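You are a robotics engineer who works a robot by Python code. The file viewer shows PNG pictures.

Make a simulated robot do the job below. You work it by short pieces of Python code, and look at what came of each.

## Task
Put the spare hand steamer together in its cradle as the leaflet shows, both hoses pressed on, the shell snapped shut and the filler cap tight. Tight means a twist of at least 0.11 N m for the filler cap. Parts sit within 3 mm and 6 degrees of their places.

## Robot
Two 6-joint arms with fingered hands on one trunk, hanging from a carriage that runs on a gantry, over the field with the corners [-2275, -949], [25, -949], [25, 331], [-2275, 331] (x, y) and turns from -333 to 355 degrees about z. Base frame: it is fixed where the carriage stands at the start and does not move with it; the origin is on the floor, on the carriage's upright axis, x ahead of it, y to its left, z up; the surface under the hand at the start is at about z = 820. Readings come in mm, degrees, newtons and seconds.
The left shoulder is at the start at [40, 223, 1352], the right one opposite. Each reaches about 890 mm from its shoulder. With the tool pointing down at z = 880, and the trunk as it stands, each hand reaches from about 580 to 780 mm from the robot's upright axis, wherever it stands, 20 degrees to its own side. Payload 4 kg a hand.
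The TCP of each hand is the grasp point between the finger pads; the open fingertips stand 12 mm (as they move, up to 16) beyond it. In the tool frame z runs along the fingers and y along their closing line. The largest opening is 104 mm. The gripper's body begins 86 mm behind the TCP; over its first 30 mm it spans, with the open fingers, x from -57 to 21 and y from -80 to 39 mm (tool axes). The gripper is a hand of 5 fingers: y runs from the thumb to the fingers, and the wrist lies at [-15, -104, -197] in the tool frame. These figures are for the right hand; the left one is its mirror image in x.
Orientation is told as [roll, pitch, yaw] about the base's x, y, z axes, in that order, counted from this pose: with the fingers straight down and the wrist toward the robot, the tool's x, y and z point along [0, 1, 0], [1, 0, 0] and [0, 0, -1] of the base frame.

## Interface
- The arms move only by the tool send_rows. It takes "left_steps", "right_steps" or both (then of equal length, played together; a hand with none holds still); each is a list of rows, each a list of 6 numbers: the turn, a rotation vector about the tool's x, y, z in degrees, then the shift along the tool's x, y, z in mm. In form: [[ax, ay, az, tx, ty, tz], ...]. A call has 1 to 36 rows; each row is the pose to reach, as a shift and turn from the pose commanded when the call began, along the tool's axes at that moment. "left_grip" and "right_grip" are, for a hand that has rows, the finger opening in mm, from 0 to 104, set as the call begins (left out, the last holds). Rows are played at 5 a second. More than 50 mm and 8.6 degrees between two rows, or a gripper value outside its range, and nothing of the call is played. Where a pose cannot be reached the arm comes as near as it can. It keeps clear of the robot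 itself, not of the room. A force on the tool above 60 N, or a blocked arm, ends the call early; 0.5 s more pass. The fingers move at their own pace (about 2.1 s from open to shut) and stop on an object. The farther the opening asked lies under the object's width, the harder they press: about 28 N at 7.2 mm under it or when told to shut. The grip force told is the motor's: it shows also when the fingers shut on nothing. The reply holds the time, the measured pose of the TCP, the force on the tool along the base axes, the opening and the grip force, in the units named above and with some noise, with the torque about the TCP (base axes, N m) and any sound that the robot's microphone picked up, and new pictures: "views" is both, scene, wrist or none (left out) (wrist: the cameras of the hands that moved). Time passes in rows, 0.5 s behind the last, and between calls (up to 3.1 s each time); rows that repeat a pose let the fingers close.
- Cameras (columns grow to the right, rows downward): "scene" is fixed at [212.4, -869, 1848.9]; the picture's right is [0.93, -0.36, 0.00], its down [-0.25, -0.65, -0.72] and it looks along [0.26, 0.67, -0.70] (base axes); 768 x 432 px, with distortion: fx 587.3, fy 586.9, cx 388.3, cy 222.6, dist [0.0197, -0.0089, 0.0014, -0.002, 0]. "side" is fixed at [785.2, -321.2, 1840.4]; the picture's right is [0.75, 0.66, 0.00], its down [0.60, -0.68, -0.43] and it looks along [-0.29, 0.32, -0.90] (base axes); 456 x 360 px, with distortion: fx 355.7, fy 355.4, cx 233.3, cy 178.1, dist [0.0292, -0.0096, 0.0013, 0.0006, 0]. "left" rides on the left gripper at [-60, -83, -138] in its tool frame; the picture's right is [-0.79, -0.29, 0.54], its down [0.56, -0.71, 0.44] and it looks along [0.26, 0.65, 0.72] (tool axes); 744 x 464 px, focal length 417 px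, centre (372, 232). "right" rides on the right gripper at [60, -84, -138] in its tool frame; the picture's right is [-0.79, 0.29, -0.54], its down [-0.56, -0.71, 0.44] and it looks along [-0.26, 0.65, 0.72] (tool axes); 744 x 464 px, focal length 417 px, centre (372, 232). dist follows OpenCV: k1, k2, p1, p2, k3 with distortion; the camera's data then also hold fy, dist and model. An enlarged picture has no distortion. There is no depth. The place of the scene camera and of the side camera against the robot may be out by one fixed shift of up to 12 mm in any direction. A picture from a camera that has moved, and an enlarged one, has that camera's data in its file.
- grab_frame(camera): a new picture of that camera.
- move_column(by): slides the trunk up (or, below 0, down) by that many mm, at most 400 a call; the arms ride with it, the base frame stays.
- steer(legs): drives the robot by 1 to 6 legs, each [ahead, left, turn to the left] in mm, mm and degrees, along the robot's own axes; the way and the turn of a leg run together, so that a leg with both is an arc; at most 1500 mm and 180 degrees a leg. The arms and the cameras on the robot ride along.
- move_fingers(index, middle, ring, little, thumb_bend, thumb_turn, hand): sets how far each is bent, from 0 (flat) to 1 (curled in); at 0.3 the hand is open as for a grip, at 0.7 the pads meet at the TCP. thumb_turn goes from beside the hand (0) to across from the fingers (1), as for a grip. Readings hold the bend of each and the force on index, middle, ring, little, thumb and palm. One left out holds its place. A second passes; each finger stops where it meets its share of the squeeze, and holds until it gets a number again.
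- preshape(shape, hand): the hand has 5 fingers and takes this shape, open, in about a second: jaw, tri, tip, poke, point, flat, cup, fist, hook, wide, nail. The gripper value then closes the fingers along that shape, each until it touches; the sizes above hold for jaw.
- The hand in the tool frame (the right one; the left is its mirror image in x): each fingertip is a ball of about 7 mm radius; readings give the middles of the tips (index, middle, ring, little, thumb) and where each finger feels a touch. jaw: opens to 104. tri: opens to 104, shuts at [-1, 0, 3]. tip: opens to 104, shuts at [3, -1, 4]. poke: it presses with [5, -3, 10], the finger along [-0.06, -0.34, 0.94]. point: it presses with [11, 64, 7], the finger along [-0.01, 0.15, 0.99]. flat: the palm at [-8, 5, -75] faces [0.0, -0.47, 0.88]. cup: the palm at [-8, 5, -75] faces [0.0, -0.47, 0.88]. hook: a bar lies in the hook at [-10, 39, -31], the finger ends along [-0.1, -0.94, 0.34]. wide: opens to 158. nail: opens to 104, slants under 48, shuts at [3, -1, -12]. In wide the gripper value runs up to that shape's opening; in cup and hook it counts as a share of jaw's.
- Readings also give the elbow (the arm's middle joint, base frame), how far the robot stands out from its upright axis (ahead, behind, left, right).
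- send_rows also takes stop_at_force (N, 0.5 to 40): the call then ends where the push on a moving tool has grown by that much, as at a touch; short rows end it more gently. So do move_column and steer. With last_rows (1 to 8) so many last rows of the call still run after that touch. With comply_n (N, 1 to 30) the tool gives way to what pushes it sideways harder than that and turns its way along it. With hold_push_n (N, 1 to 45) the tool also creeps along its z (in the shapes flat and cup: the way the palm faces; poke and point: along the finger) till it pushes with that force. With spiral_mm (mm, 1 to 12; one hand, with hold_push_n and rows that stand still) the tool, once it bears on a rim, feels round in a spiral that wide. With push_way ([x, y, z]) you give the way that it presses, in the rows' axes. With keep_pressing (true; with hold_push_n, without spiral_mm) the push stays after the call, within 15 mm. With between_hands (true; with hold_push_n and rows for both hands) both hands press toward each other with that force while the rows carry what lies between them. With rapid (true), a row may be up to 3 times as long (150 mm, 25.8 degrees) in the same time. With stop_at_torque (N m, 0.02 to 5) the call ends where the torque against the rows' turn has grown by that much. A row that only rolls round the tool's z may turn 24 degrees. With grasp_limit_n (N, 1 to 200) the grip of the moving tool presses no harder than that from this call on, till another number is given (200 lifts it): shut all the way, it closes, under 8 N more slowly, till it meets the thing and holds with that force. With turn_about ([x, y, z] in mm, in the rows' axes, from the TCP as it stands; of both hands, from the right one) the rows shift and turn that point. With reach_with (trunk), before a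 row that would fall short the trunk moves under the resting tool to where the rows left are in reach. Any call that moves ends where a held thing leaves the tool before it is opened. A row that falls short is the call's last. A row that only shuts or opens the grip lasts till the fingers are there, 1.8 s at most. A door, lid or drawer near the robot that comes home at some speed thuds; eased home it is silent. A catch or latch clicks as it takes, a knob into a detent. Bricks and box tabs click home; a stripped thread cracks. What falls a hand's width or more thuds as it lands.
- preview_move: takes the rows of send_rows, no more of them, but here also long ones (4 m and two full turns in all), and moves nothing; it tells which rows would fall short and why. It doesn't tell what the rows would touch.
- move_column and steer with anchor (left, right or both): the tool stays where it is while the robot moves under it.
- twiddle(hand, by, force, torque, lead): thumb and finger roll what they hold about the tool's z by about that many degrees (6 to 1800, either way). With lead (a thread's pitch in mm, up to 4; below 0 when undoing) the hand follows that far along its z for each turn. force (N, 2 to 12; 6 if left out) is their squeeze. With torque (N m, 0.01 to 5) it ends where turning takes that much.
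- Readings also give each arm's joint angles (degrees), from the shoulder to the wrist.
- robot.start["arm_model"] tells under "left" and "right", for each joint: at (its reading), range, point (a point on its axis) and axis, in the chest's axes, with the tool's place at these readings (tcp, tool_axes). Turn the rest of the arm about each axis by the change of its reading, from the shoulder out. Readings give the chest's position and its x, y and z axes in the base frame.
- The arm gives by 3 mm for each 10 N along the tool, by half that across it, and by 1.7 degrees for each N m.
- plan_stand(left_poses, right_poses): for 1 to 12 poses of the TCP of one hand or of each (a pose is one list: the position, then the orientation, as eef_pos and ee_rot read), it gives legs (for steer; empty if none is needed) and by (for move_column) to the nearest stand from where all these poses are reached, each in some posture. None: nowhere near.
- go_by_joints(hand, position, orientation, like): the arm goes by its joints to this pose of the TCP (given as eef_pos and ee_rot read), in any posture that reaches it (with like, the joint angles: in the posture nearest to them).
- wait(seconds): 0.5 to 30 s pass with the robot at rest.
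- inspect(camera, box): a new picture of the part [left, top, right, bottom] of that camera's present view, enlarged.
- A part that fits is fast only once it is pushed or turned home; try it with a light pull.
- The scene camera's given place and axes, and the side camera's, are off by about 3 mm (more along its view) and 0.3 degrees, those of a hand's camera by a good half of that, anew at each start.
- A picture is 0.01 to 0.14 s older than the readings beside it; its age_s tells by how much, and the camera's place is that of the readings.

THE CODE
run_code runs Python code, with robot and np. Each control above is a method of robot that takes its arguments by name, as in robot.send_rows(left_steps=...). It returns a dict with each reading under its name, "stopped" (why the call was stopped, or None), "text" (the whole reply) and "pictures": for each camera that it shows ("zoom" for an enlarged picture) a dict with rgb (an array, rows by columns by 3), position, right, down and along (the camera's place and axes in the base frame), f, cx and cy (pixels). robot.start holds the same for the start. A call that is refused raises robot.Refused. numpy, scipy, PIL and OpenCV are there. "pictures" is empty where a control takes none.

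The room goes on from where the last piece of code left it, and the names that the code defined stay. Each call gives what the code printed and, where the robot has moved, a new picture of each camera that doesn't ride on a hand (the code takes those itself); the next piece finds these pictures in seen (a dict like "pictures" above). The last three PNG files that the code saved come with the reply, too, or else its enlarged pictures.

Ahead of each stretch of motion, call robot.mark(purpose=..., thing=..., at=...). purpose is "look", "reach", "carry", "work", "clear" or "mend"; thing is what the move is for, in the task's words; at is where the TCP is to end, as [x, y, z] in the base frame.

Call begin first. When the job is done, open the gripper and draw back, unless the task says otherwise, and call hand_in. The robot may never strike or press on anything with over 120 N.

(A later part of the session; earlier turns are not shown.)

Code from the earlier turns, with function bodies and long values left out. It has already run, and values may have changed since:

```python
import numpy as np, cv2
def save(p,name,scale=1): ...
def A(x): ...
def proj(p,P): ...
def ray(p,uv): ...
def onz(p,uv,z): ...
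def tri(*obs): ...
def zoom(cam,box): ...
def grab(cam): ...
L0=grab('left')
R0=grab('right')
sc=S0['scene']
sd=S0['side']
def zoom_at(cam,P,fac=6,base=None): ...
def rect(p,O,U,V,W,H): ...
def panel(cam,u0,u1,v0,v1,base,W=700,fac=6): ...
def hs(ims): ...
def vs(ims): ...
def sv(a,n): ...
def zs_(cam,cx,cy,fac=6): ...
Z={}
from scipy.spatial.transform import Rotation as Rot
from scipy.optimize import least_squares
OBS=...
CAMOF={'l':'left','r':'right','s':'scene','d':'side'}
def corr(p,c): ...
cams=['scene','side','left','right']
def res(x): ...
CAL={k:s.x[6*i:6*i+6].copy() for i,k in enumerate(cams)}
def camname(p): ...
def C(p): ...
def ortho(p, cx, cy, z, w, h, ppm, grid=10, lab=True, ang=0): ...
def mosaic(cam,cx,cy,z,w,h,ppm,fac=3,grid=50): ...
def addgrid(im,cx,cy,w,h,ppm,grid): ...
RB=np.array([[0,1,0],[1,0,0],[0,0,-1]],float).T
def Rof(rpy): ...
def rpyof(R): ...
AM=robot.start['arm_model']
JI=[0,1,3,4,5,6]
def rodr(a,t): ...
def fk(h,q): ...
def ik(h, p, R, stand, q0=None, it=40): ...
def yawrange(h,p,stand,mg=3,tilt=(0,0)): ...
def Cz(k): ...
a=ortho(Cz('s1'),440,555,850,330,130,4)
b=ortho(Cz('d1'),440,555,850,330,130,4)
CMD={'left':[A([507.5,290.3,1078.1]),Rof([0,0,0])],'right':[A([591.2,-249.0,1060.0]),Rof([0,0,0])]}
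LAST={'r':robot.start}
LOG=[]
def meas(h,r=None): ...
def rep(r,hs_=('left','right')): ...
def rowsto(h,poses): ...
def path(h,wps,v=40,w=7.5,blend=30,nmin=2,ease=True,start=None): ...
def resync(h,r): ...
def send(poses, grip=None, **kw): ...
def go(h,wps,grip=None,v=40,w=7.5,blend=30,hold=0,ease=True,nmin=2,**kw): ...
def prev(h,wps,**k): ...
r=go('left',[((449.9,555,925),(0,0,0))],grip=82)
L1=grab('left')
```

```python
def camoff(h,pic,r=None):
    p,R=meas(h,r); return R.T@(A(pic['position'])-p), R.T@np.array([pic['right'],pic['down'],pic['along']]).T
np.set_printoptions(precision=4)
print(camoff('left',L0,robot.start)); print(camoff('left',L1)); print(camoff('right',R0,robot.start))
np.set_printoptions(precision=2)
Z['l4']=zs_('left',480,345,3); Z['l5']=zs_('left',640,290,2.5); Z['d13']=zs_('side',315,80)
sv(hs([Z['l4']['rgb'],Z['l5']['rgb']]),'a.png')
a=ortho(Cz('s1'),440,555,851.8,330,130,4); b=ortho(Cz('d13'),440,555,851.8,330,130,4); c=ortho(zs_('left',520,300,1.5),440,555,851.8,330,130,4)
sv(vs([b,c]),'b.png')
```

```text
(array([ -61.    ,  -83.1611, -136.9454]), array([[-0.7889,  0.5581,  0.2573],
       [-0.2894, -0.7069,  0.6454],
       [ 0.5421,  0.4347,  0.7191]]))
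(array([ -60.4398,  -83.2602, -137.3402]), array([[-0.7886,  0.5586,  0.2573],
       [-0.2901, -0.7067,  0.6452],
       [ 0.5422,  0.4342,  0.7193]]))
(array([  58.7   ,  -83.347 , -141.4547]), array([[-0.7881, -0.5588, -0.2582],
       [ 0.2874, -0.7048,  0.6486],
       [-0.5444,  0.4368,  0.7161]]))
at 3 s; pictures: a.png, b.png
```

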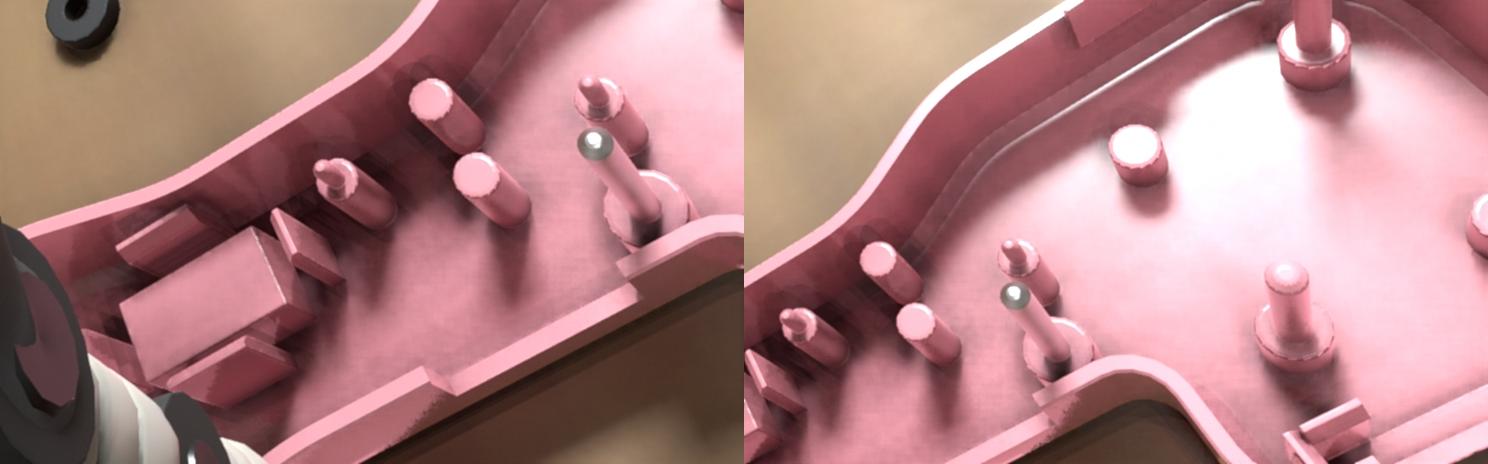

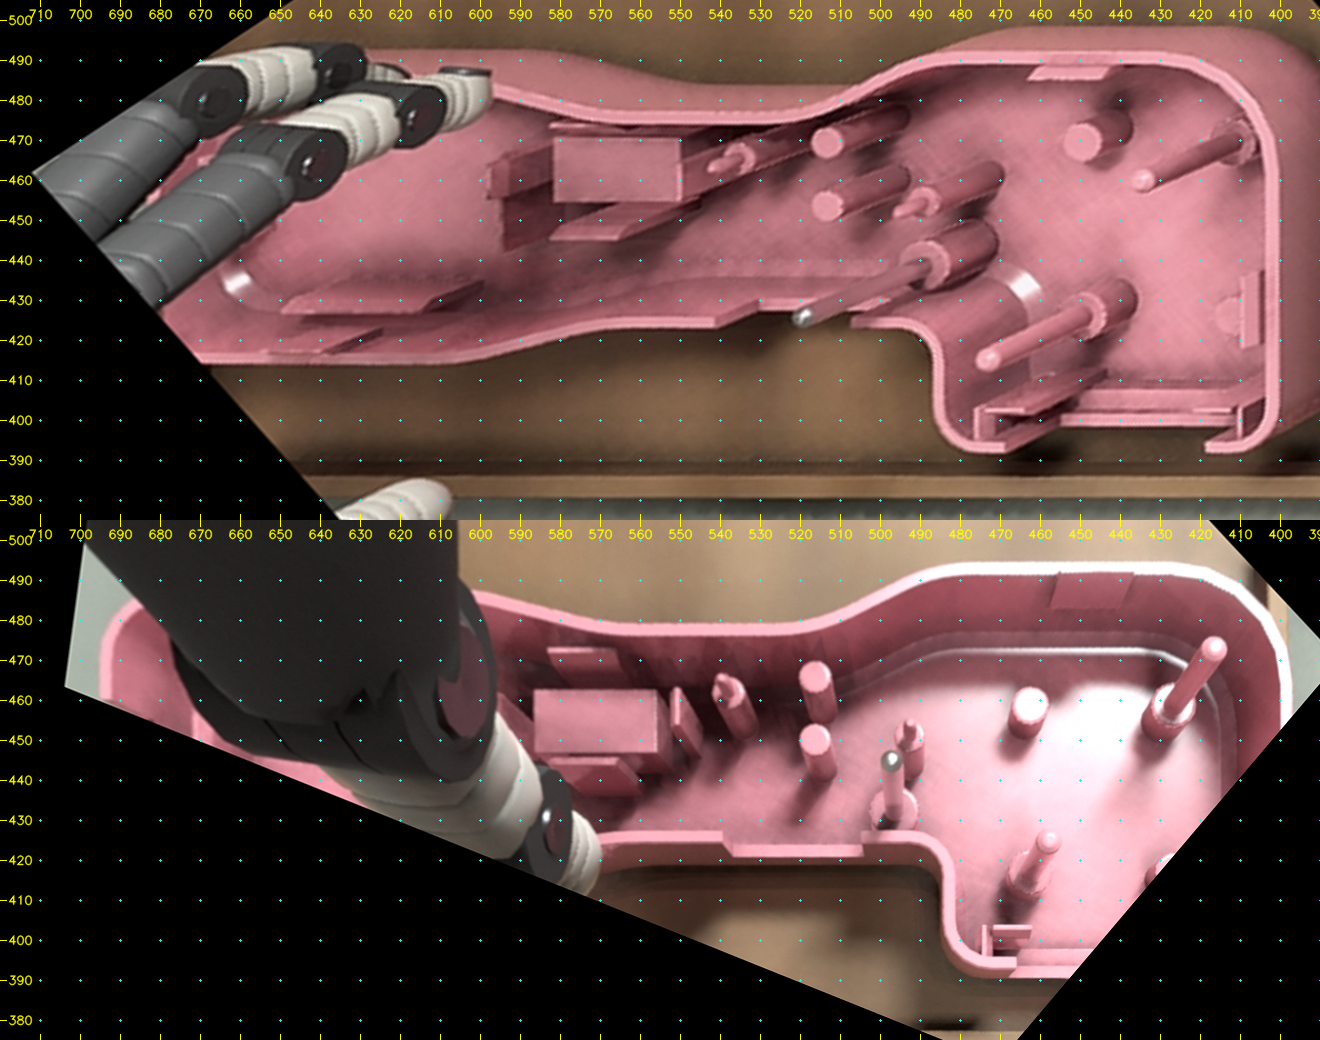

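```python
Z['l4']['cam']='left';Z['l5']['cam']='left';L1['cam']='left';Z['L1']=L1
def zoom(cam,box):
    p=robot.inspect(camera=cam,box=[int(b) for b in box])['pictures']['zoom']; p['cam']=cam; return p
def grab(cam):
    r=robot.grab_frame(camera=cam); p=list(r['pictures'].values())[0]; p['cam']=cam; return p
def o2uv(p,u,v,cx,cy,z,w,h,ppm): return tuple(proj(p,[cx+h/2-(v+.5)/ppm,cy+w/2-(u+.5)/ppm,z])[0])
F_={'steel':((740,258),(802,317),(891,241)),'postA':((834,157),(827,142),(815,156)),'postB':((833,220),(827,205),(815,220)),'bpn':((951,328),(989,358),(1048,322)),'bpf':((1103,146),(1143,179),(1214,128)),'bsp':((1110,180),(1082,139),(1030,181))}
for n,(a,b,c) in F_.items():
    OBS['sh_'+n]=[('s1',o2uv(Cz('s1'),*a,440,555,850,330,130,4)),('d13',o2uv(Cz('d13'),*b,440,555,851.8,330,130,4)),('l4',o2uv(Z['l4'],*c,440,555,851.8,330,130,4))]
OBS['ring2'].append(('l4',(82,8)))
OBS['led'].append(('L1',(450,56))); OBS['h2'].append(('L1',(481,23))); OBS['c1'].append(('L1',(619.5,26.5)))
def corr2(p,c):
    n=camname(p)
    if n in('scene','side'): return corr(p,c)
    M=np.array([p['right'],p['down'],p['along']]).T
    return corr(p,np.concatenate([M@c[:3],M@c[3:]]))
def posekey(p): return (camname(p),)+tuple(np.round(A(p['position']),1))
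PRI={}  # name -> (index, value, sigma)
def BA(sp=0.4,sr=0.04,verbose=True):
    global CAL,PTS
    names=list(OBS); X0=np.array([tri(*[(Z[k],uv) for k,uv in OBS[n]])[0] for n in names])
    pk=sorted({posekey(Z[k]) for n in names for k,uv in OBS[n] if camname(Z[k]) in('left','right')}); NP=27+6*len(pk)
    keys=sorted({k for n in names for k,uv in OBS[n]})
    idx={k:([i for i,n in enumerate(names) for kk,uv in OBS[n] if kk==k],A([uv for n in names for kk,uv in OBS[n] if kk==k])) for k in keys}
    def res(x,det=False):
        c={k:x[6*i:6*i+6].copy() for i,k in enumerate(cams)}; sh=x[24:27]; E=x[27:NP].reshape(-1,6); X=x[NP:].reshape(-1,3)
        r=[sh/7]
        for k in cams:
            f=k in('scene','side'); r.append(c[k][:3]/(3 if f else 1.7)); r.append(c[k][3:]/(0.3 if f else 0.17))
        r.append((E/A([sp]*3+[sr]*3)).ravel())
        for n,(i,v,sg) in PRI.items():
            if n in names: r.append([(X[names.index(n),i]-v)/sg])
        c['scene'][:3]+=sh; c['side'][:3]+=sh; D={}
        for k in keys:
            p=corr2(Z[k],c[camname(Z[k])]); hand=camname(p) in('left','right')
            if hand: p=corr(p,E[pk.index(posekey(Z[k]))])
            e=proj(p,X[idx[k][0]])-idx[k][1]
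            mm=np.linalg.norm(X[idx[k][0]]-p['position'],axis=1)/p['f']
            sg=np.maximum(0.7,0.25/mm)[:,None]
            r.append((e/sg).ravel())
            for i,ee,m in zip(idx[k][0],e,mm): D[(names[i],k)]=np.linalg.norm(ee)*m
        if det: return c,E,X,D
        return np.concatenate(r)
    s=least_squares(res,np.concatenate([np.zeros(NP),X0.ravel()]),loss='soft_l1',f_scale=2)
    c,E,X,D=res(s.x,True); CAL=c; PTS=dict(zip(names,X))
    if verbose:
        for k in cams: print(k,c[k])
        for k,e in zip(pk,E): print(k,e)
        print('rms mm',np.sqrt(np.mean(A(list(D.values()))**2)),[(k,round(v,1)) for k,v in D.items() if v>0.8])
def C(p): return corr2(p,CAL[camname(p)])
def Cz(k): return C(Z[k])
BA()
for n in PTS:
    if n.startswith(('sh_','p1','p2','c','ring')): print(n,PTS[n])
```

```text
scene [-3.7   1.81  0.35  0.01  0.11 -0.01]
side [-3.35  6.63 -4.16 -0.29 -0.27 -0.11]
left [ 0.86 -2.   -1.5   0.19  0.03  0.01]
right [-2.47 -0.54  0.46 -0.01 -0.05  0.06]
('left', np.float64(367.4), np.float64(492.7), np.float64(1063.5)) [-0.14  0.08  0.02  0.01  0.   -0.  ]
('left', np.float64(424.1), np.float64(230.0), np.float64(1214.9)) [ 0.14 -0.2   0.05 -0.01 -0.01 -0.  ]
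('right', np.float64(508.0), np.float64(-190.2), np.float64(1200.6)) [ 0.01  0.1  -0.07  0.    0.   -0.  ]
rms mm 0.2727317316023084 [(('sh_bsp', 's1'), np.float64(1.3))]
p1a [559.2  312.17 839.22]
p1b [559.09 273.67 839.93]
p1c [508.   273.08 839.58]
p1d [508.42 311.51 839.8 ]
p2a [551.39 207.69 838.88]
p2b [551.1  168.84 839.23]
p2c [515.93 169.05 838.86]
c1 [601.21 351.75 832.07]
c2 [453.83 350.86 831.49]
ring1 [542.87 640.78 831.75]
ring2 [542.61 576.59 831.32]
sh_steel [435.53 494.13 879.76]
sh_postA [468.27 513.98 849.1 ]
sh_postB [452.25 514.12 848.9 ]
sh_bpn [420.85 457.95 868.56]
sh_bpf [465.28 419.61 869.52]
sh_bsp [465.84 457.83 839.48]
at 3 s; pictures: none, as the robot has not moved
```

```python
def tips(h,r=None):
    r=r or LAST['r']; p,R=meas(h,r); return A(r[h+'_fingertips'])@R.T+p
def crop(p,P,half,out=300,circ=None,draw=None):
    uv=proj(p,P)[0]; mm=np.linalg.norm(A(P)-p['position'])/p['f']; k=out/(2*half/mm)
    M=np.array([[k,0,out/2-k*uv[0]],[0,k,out/2-k*uv[1]]])
    im=cv2.warpAffine(np.asarray(p['rgb']).astype('uint8'),M,(out,out),flags=cv2.INTER_CUBIC)
    if circ: cv2.circle(im,(out//2,out//2),int(round(circ/mm*k)),(0,255,0),1,cv2.LINE_AA)
    cv2.drawMarker(im,(out//2,out//2),(255,0,0),cv2.MARKER_CROSS,8,1)
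    return im
rows=[]
for h in('left','right'):
    T=tips(h); ims=[]
    for cam in('scene','side',h):
        for i in(0,4):
            base={'scene':sc,'side':sd}.get(cam)
            z=zoom_at(cam,T[i],6 if base else 4,base); ims.append(crop(C(z),T[i],18,260,7))
    rows.append(hs(ims))
sv(vs(rows),'a.png')
```

```text
at 3 s; pictures: a.png
```

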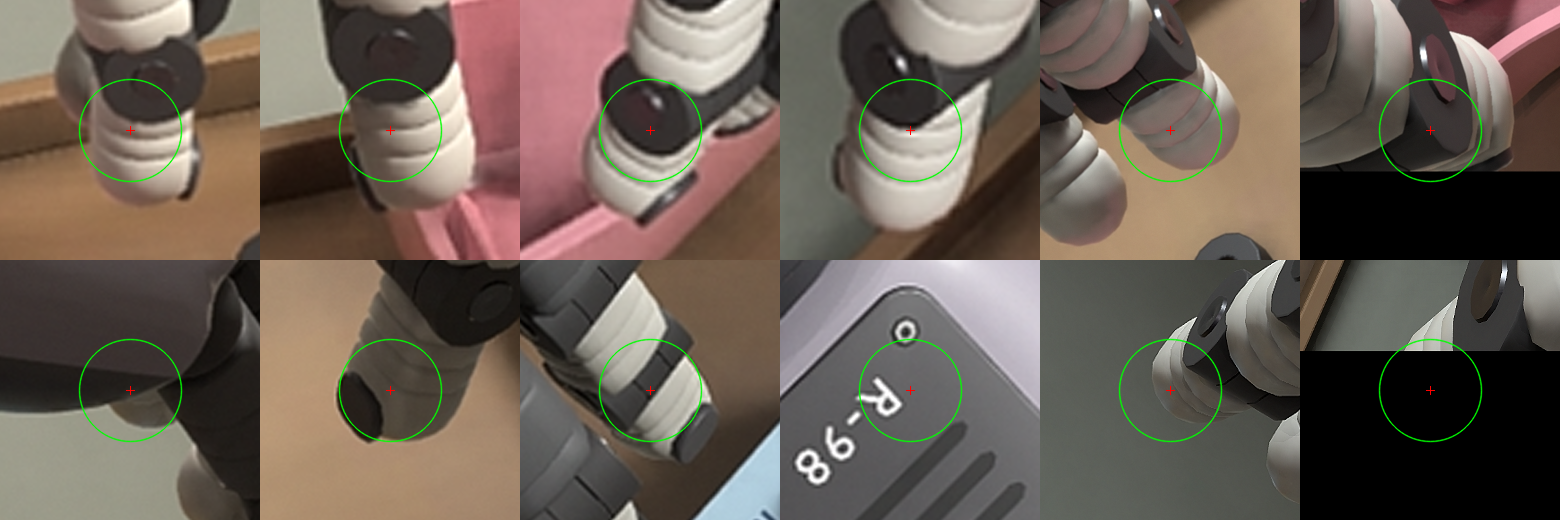

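```python
Z['l6']=zs_('left',655,50,4); Z['l7']=zs_('left',480,50,4); Z['l8']=zs_('left',370,180,3)
sv(vs([hs([Z['l6']['rgb'],Z['l7']['rgb']]),hs([Z['l8']['rgb'],cv2.resize(L0['rgb'][280:464,120:415],(744,464),interpolation=cv2.INTER_CUBIC)])]),'a.png')
```

```text
at 3 s; pictures: a.png
```

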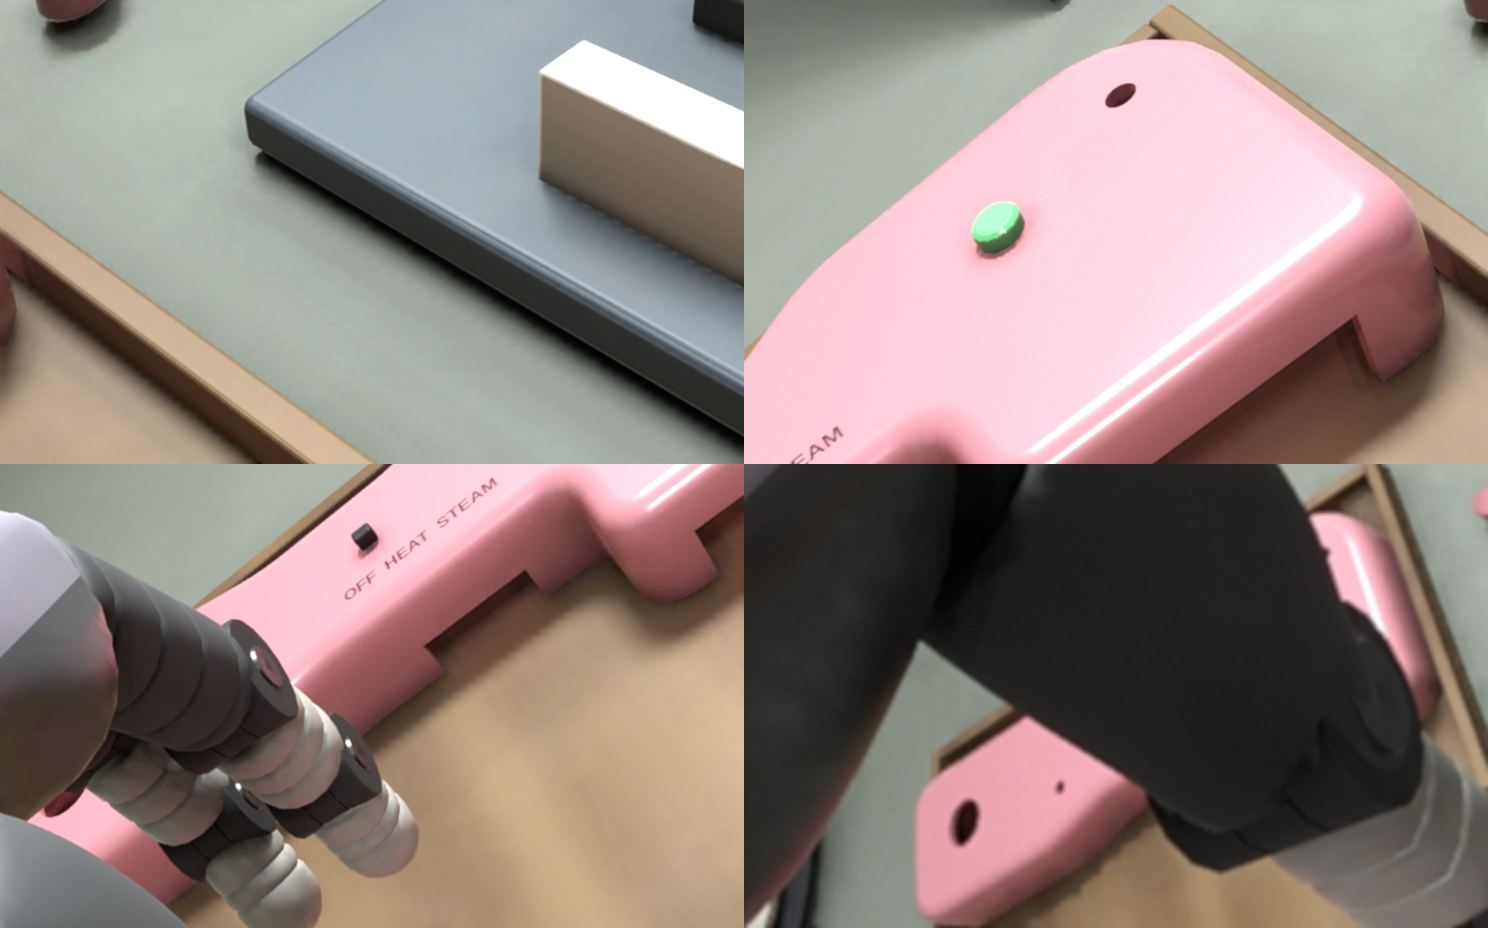

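```python
L0['cam']='left'; Z['L0']=L0; R0['cam']='right'; Z['R0']=R0
OBS['led']=[o for o in OBS['led'] if o[0]!='L1']+[('l7',(253,221))]
OBS['h2']=[o for o in OBS['h2'] if o[0]!='L1']+[('l7',(376.5,95))]
OBS['c1']=[o for o in OBS['c1'] if o[0]!='L1']+[('l6',(248,100))]
OBS['epost']=[('l6',(541,72)),('l1',(167,251)),('s3',(498,7)),('d3',(367,107))]
OBS['trayc']=[('l7',(427,6)),('l3',(249,262)),('s2',(578,381))]
OBS['h1'].append(('L0',(245.3,408.1))); OBS['hbig']=[('L0',(207.2,422)),('s2',(284,91)),('d2',(348,128))]
OBS['stub']=[('l8',(362,67)),('s2',(355.5,202)),('d2',(242,246))]
OBS['sh_bsp']=[o for o in OBS['sh_bsp'] if o[0]!='s1']
T=tips('left'); Z['s9']=zoom_at('scene',T[0]*.5+T[4]*.5+A([0,0,20]),6,sc); Z['d14']=zoom_at('side',T[0]*.5+T[4]*.5+A([0,0,20]),6,sd)
Z['l9']=zs_('left',390,400,4); Z['r4']=zs_('right',420,190,4);Z['r5']=zs_('right',370,400,4)
T=tips('right'); Z['s10']=zoom_at('scene',T[0]*.3+T[4]*.7+A([0,0,20]),6,sc); 
sv(vs([hs([Z['s9']['rgb'],Z['l9']['rgb']]),hs([Z['s10']['rgb'],Z['r5']['rgb']]),hs([np.pad(Z['d14']['rgb'],((0,0),(0,312),(0,0))),Z['r4']['rgb']])]),'a.png')
```

```text
at 3 s; pictures: a.png
```

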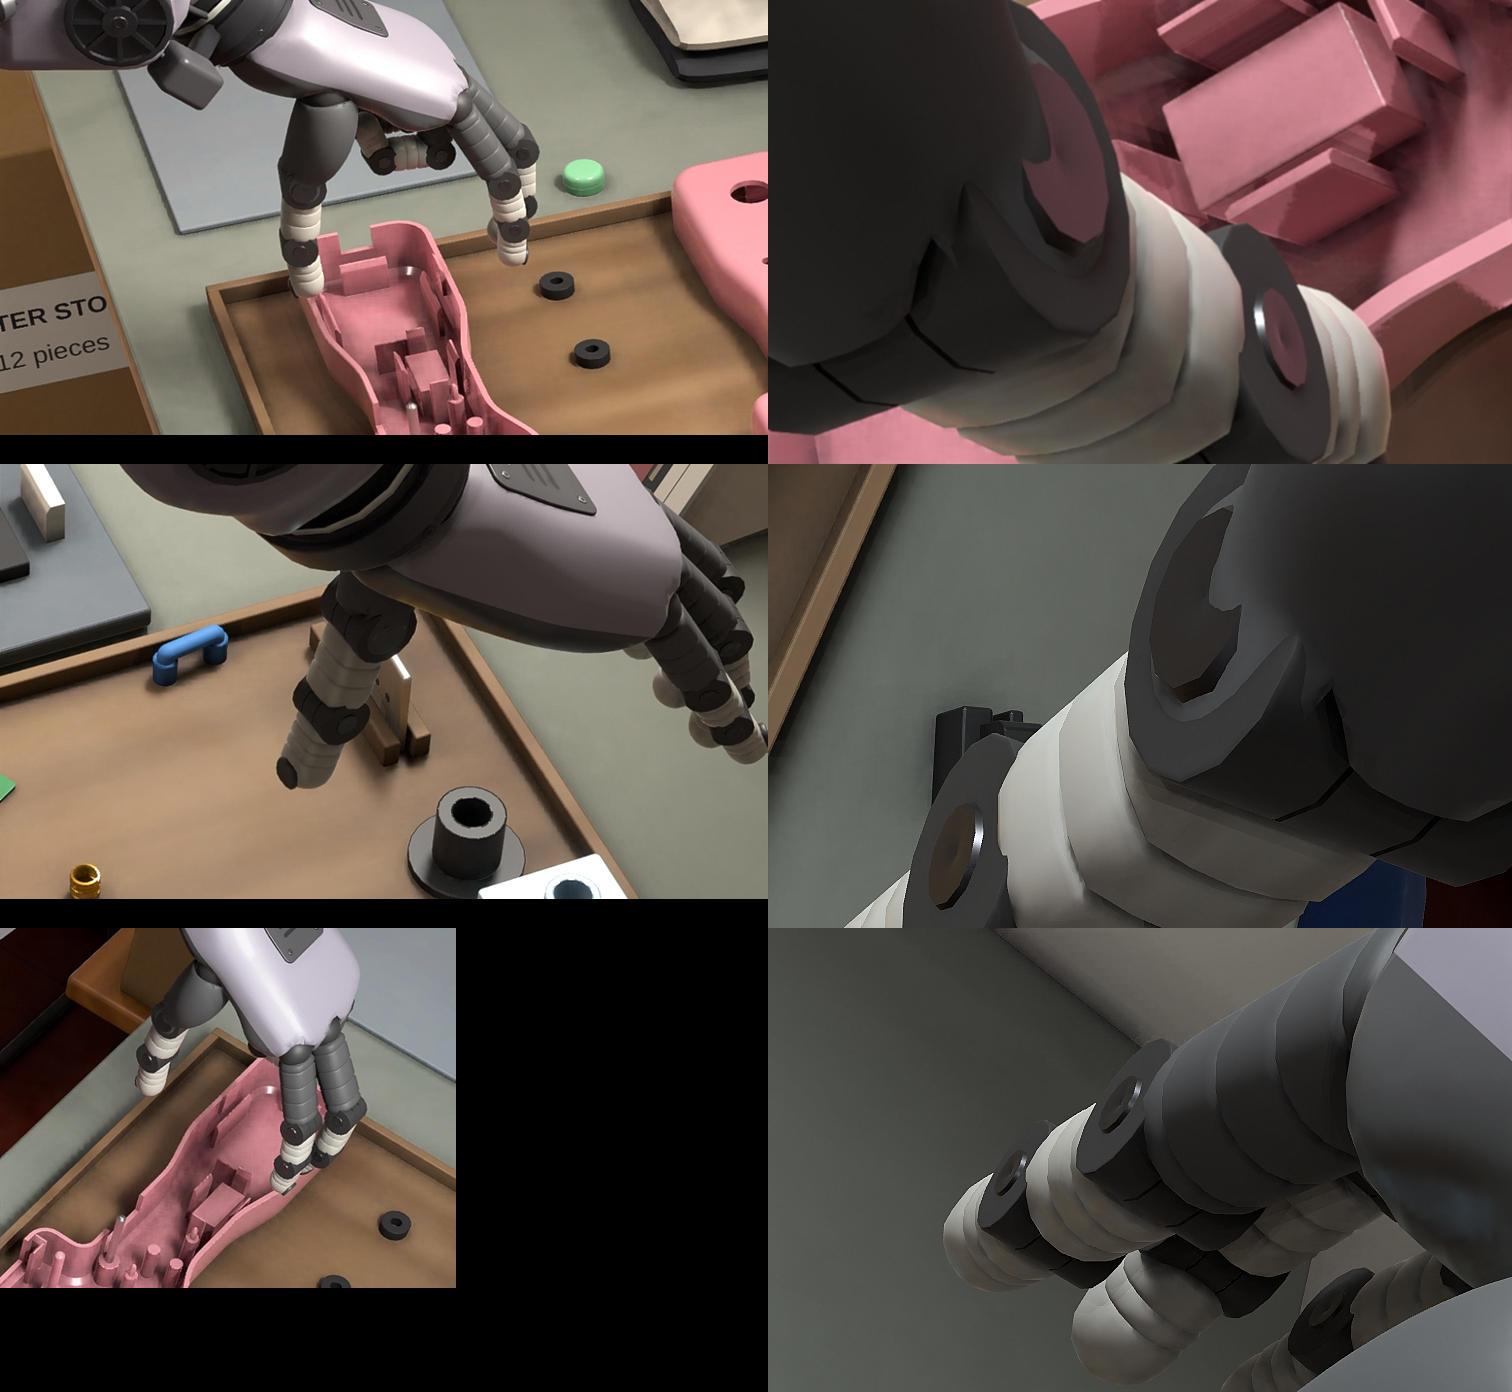

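```python
OBS['hubP']=[('s9',(509,185)),('d14',(299,205)),('l8',(264,202))]
OBS['hubD']=[('s9',(515,230)),('d14',(290,243)),('l8',(354,288))]
OBS['hubT']=[('s9',(299,254)),('d14',(148,132)),('l9',(516,338))]
BA()
for n in PTS:
    if n.startswith(('sh_','p1','p2','c','ring','hub','epost','tray','h','led','plug')): print(n,PTS[n])
print(tri((Cz('s9'),(513,251)),(Cz('d14'),(283,253)),(Cz('l8'),(385,378))), tips('left')[0])
print(tri((Cz('s9'),(307,281)),(Cz('d14'),(151,153))), tips('left')[4])
```

```text
scene [-2.9   1.71 -3.12  0.12  0.11  0.01]
side [-5.41  5.04 -6.21 -0.16 -0.34 -0.13]
left [ 0.52 -2.44 -1.83  0.17  0.12 -0.06]
right [-2.86 -0.33  0.64 -0.02 -0.06  0.08]
('left', np.float64(367.4), np.float64(492.7), np.float64(1063.5)) [-0.13  0.12 -0.07 -0.    0.02 -0.  ]
('left', np.float64(424.1), np.float64(230.0), np.float64(1214.9)) [ 0.14 -0.24  0.17 -0.01 -0.03 -0.  ]
('right', np.float64(508.0), np.float64(-190.2), np.float64(1200.6)) [ 0.    0.1  -0.08  0.    0.   -0.  ]
rms mm 0.35853597430720635 [(('hubP', 'd14'), np.float64(1.4)), (('hubD', 'd14'), np.float64(1.0)), (('epost', 'd3'), np.float64(0.8)), (('hubD', 's9'), np.float64(2.1))]
p1a [558.87 311.32 840.4 ]
p1b [558.8  272.91 841.06]
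p1c [507.81 272.31 840.68]
p1d [508.21 310.68 840.94]
p2a [551.18 207.   840.11]
p2b [550.92 168.21 840.49]
p2c [515.81 168.4  840.09]
c1 [600.89 350.91 833.21]
c2 [453.73 350.24 832.44]
plug2 [659.22 345.26 832.25]
led [654.97 448.02 861.15]
h1 [638.3  582.77 857.61]
h2 [666.16 415.41 858.27]
ring1 [542.57 639.95 833.02]
ring2 [542.21 576.05 832.15]
plug1 [356.07 318.72 832.19]
sh_steel [435.43 493.72 880.43]
sh_postA [468.07 513.51 849.89]
sh_postB [452.07 513.63 849.7 ]
sh_bpn [420.8  457.55 869.21]
sh_bpf [465.2  419.24 870.16]
sh_bsp [465.89 457.39 840.42]
epost [552.17 339.98 852.31]
trayc [711.38 387.28 836.58]
hbig [650.36 646.6  857.18]
hubP [501.27 532.14 962.21]
hubD [503.91 533.38 936.33]
hubT [402.56 541.53 942.19]
(array([500.91, 540.08, 920.37]), [1.0, 0.4, 0.8]) [500.01 543.09 923.  ]
(array([404.86, 548.82, 922.39]), [0.0, 0.0]) [402.41 553.59 923.01]
at 3 s; pictures: none, as the robot has not moved
```

```python
Z['l10']=zs_('left',520,300,1.5)
a=ortho(Cz('s1'),440,545,856,320,120,4); b=ortho(Cz('d13'),440,545,856,320,120,4); c=ortho(Cz('l10'),440,545,856,320,120,4)
sv(vs([a,b,c]),'b.png')
```

```text
at 3 s; pictures: b.png
```

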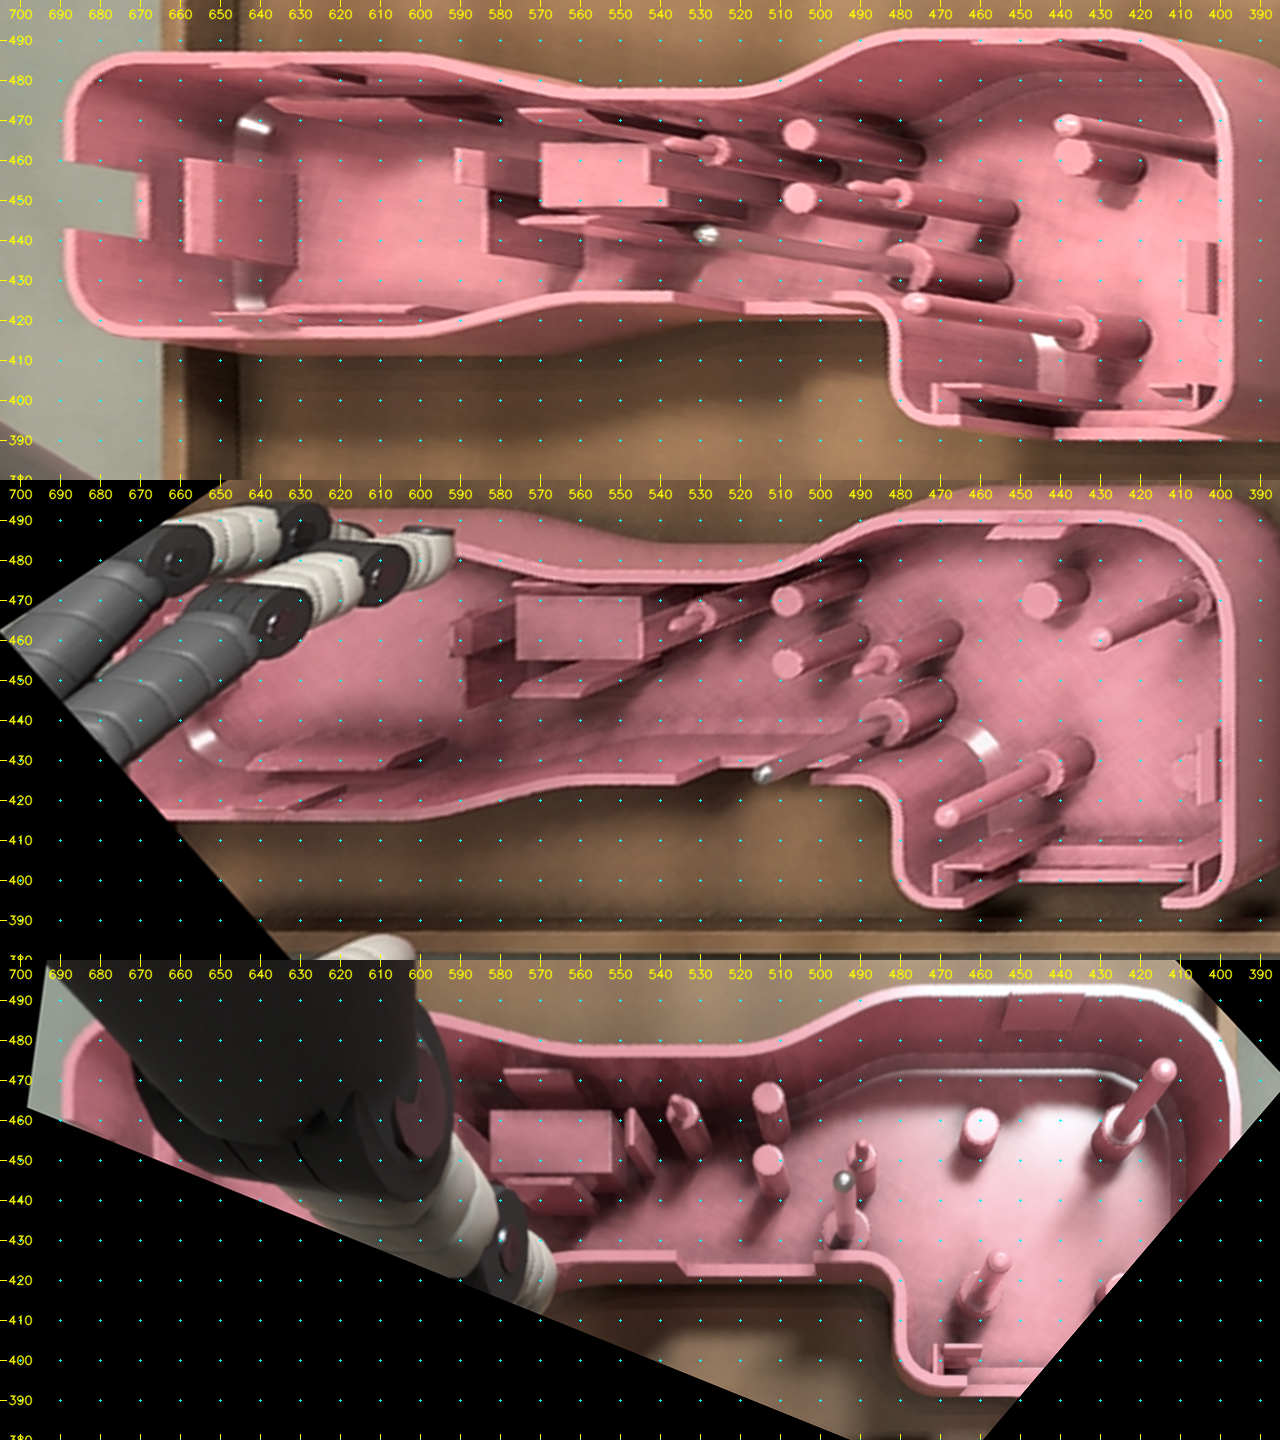

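```python
r=go('left',[((450.2,555,845),None)],v=30)
Z['l11']=zs_('left',520,300,1.5); print(camoff('left',Z['l11'])[0])
def hold(h,n=1,grip=None,**kw): return send({h:[tuple(CMD[h])]*n},grip,**kw)
r=hold('left',1,grip=0,grasp_limit_n=16)
print(r['left_fingertips'])
Z['l12']=grab('left'); print(camoff('left',Z['l12'])[0])
sv(hs([Z['l11']['rgb'],Z['l12']['rgb']]),'a.png')
```

```text
left t 4.9 pos [450.8 552.9 845. ] rot [ 0.  -0.1  0. ] d [ 0.6 -2.1  0. ] F [ 0.3 -0.2 -0.8] T [ 0.01  0.02 -0.03] open 82.9 grip 0.1 ff [0.0, 0.0, 0.0, 0.0, 0.0, 0.0]
  STOP: None {"left joints allow a turn about the tool's z of": [70.0, -160.0]}
[ -59.4   -81.56 -139.44]
left t 7.2 pos [449.8 553.5 844.5] rot [ 0.  -0.1  0. ] d [-0.4 -1.5 -0.5] F [ 0.  -0.3 -0.1] T [-0.02 -0.02 -0.02] open 46.9 grip 15.2 ff [8.0, 8.0, 0.0, 0.1, 16.0, 0.0]
  STOP: None {'left_mean force': [0.03, 0.22, -0.05], 'left_touch': [[-8.3, 22.8, 3.6], [10.1, 23.7, 4.0], None, None, [-0.3, -31.2, 2.0]], 'right_mean force': [-0.13, 0.04, 0.03], "left joints allow a turn about the tool's z of": [70.0, -160.0]}
[[-8.1, 28.1, 4.6], [9.9, 27.9, 4.4], [26.3, -7.0, -60.4], [42.6, -10.4, -66.2], [0.0, -35.9, 2.1]]
[ -60.    -83.66 -138.45]
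at 7 s; pictures: scene, side, a.png
```

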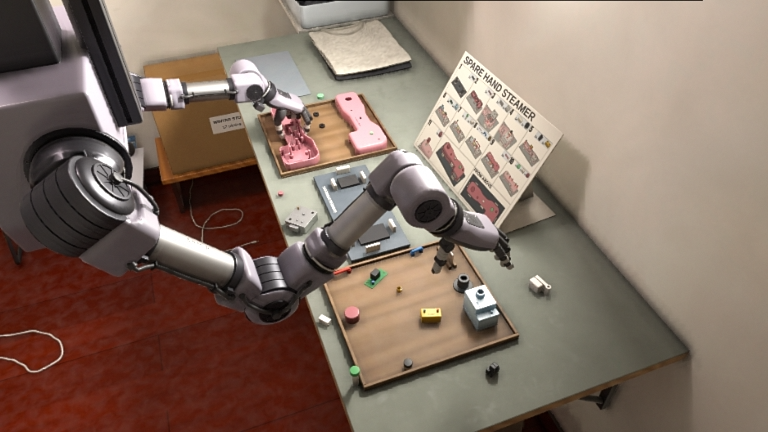

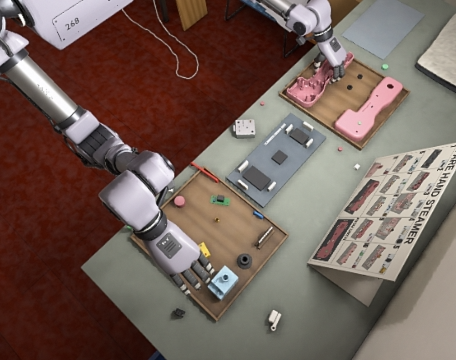

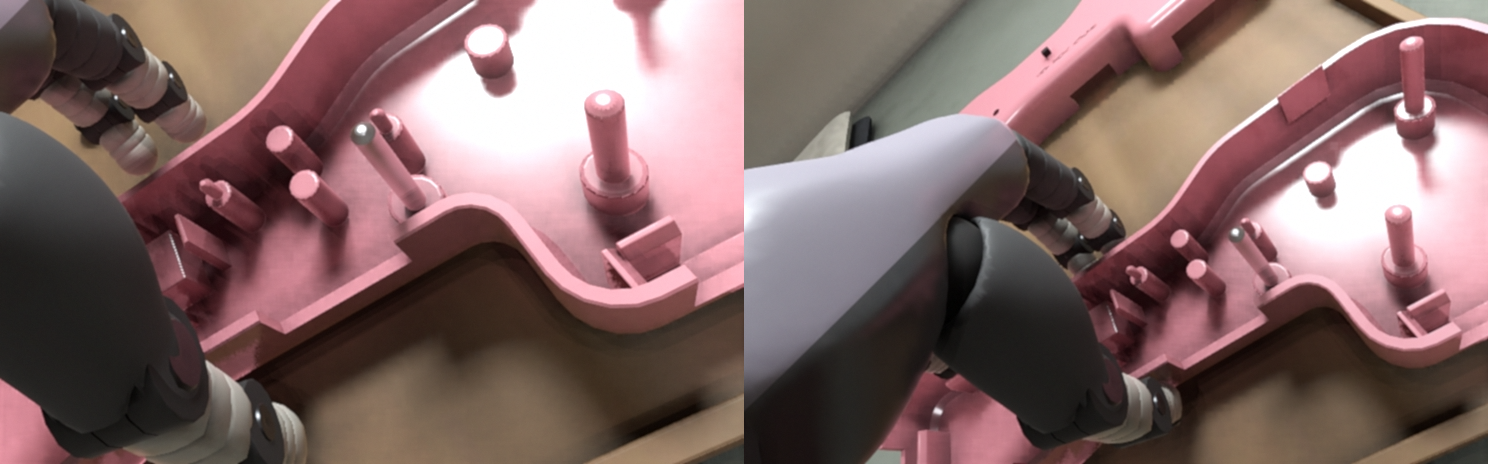

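```python
MOUNT={'left':(A([-60,-83.5,-138]),None),'right':(A([60,-83.5,-138]),None)}
Ml=np.array([[-0.7888,0.5583,0.2573],[-0.2887,-0.7060,0.6467],[0.5426,0.4358,0.7181]]); U,_,Vt=np.linalg.svd(Ml); Ml=U@Vt
Mr=np.diag([-1,1,1])@Ml@np.diag([-1,1,1])
MOUNT={'left':(A([-60,-83.5,-138]),Ml),'right':(A([60,-83.5,-138]),Mr)}
def camtcp(p):
    t,M=MOUNT[p['cam']]; R=np.array([p['right'],p['down'],p['along']]).T@M.T
    return A(p['position'])-R@t,R
for k in('L0','L1','l11','l12','R0'):
    p,R=camtcp(Z[k]); print(k,p,rpyof(R))
print(CMD['left'][0])
a=ortho(Cz('l11'),440,485,856.7,200,120,4); b=ortho(Cz('l12'),440,485,856.7,200,120,4)
sv(hs([a,b]),'b.png')
```

```text
L0 [ 507.6   290.   1076.91] [-0.   -0.01  0.01]
L1 [450.87 552.47 925.39] [-0.09  0.02 -0.02]
l11 [452.53 553.45 846.29] [-0.    0.   -0.03]
l12 [449.24 553.76 844.81] [0.06 0.03 0.08]
R0 [ 591.62 -250.38 1062.75] [-0.07 -0.05  0.  ]
[450.2 555.  845. ]
at 7 s; pictures: b.png
```

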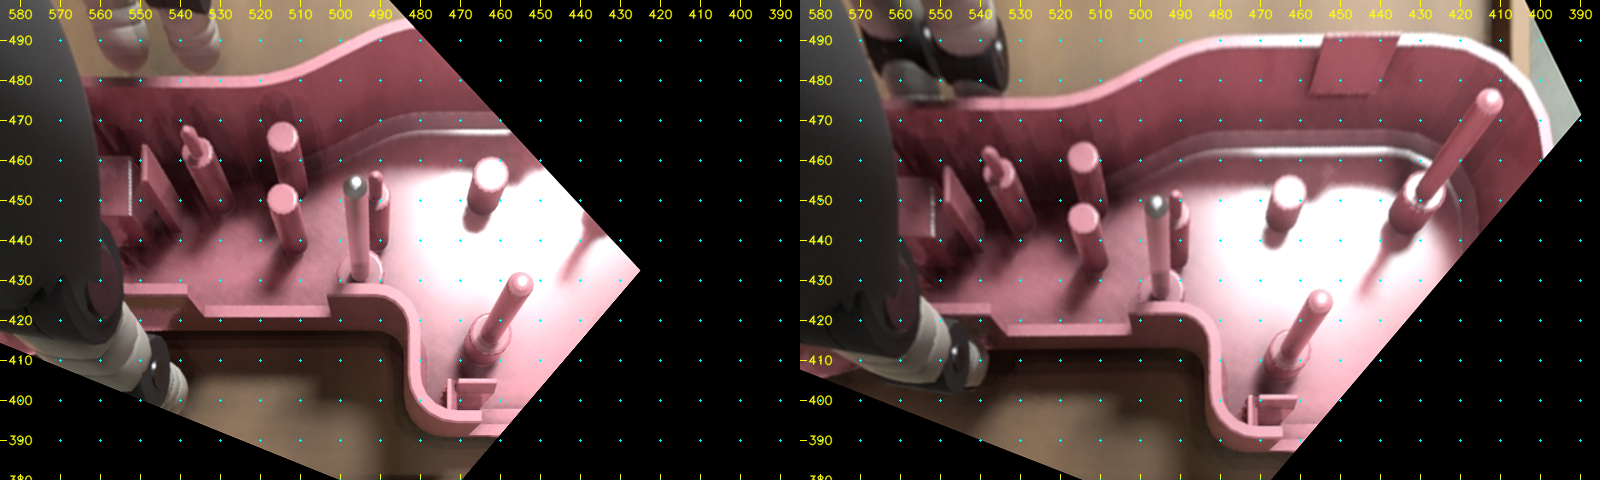

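```python
def withpose(p,q):
    o=dict(p)
    for k in('position','right','down','along'): o[k]=q[k]
    return o
a=ortho(Z['l11'],400,480,836,200,100,4); b=ortho(withpose(Z['l12'],Z['l11']),400,480,836,200,100,4)
Z['s11']=zs_('scene',305,135); Z['d15']=zs_('side',315,80)
c=ortho(Cz('s11'),440,485,856.7,200,120,4); d=ortho(Cz('d15'),440,485,856.7,200,120,4)
sv(vs([hs([a,b]),hs([c,d])]),'b.png')
```

```text
at 7 s; pictures: b.png
```

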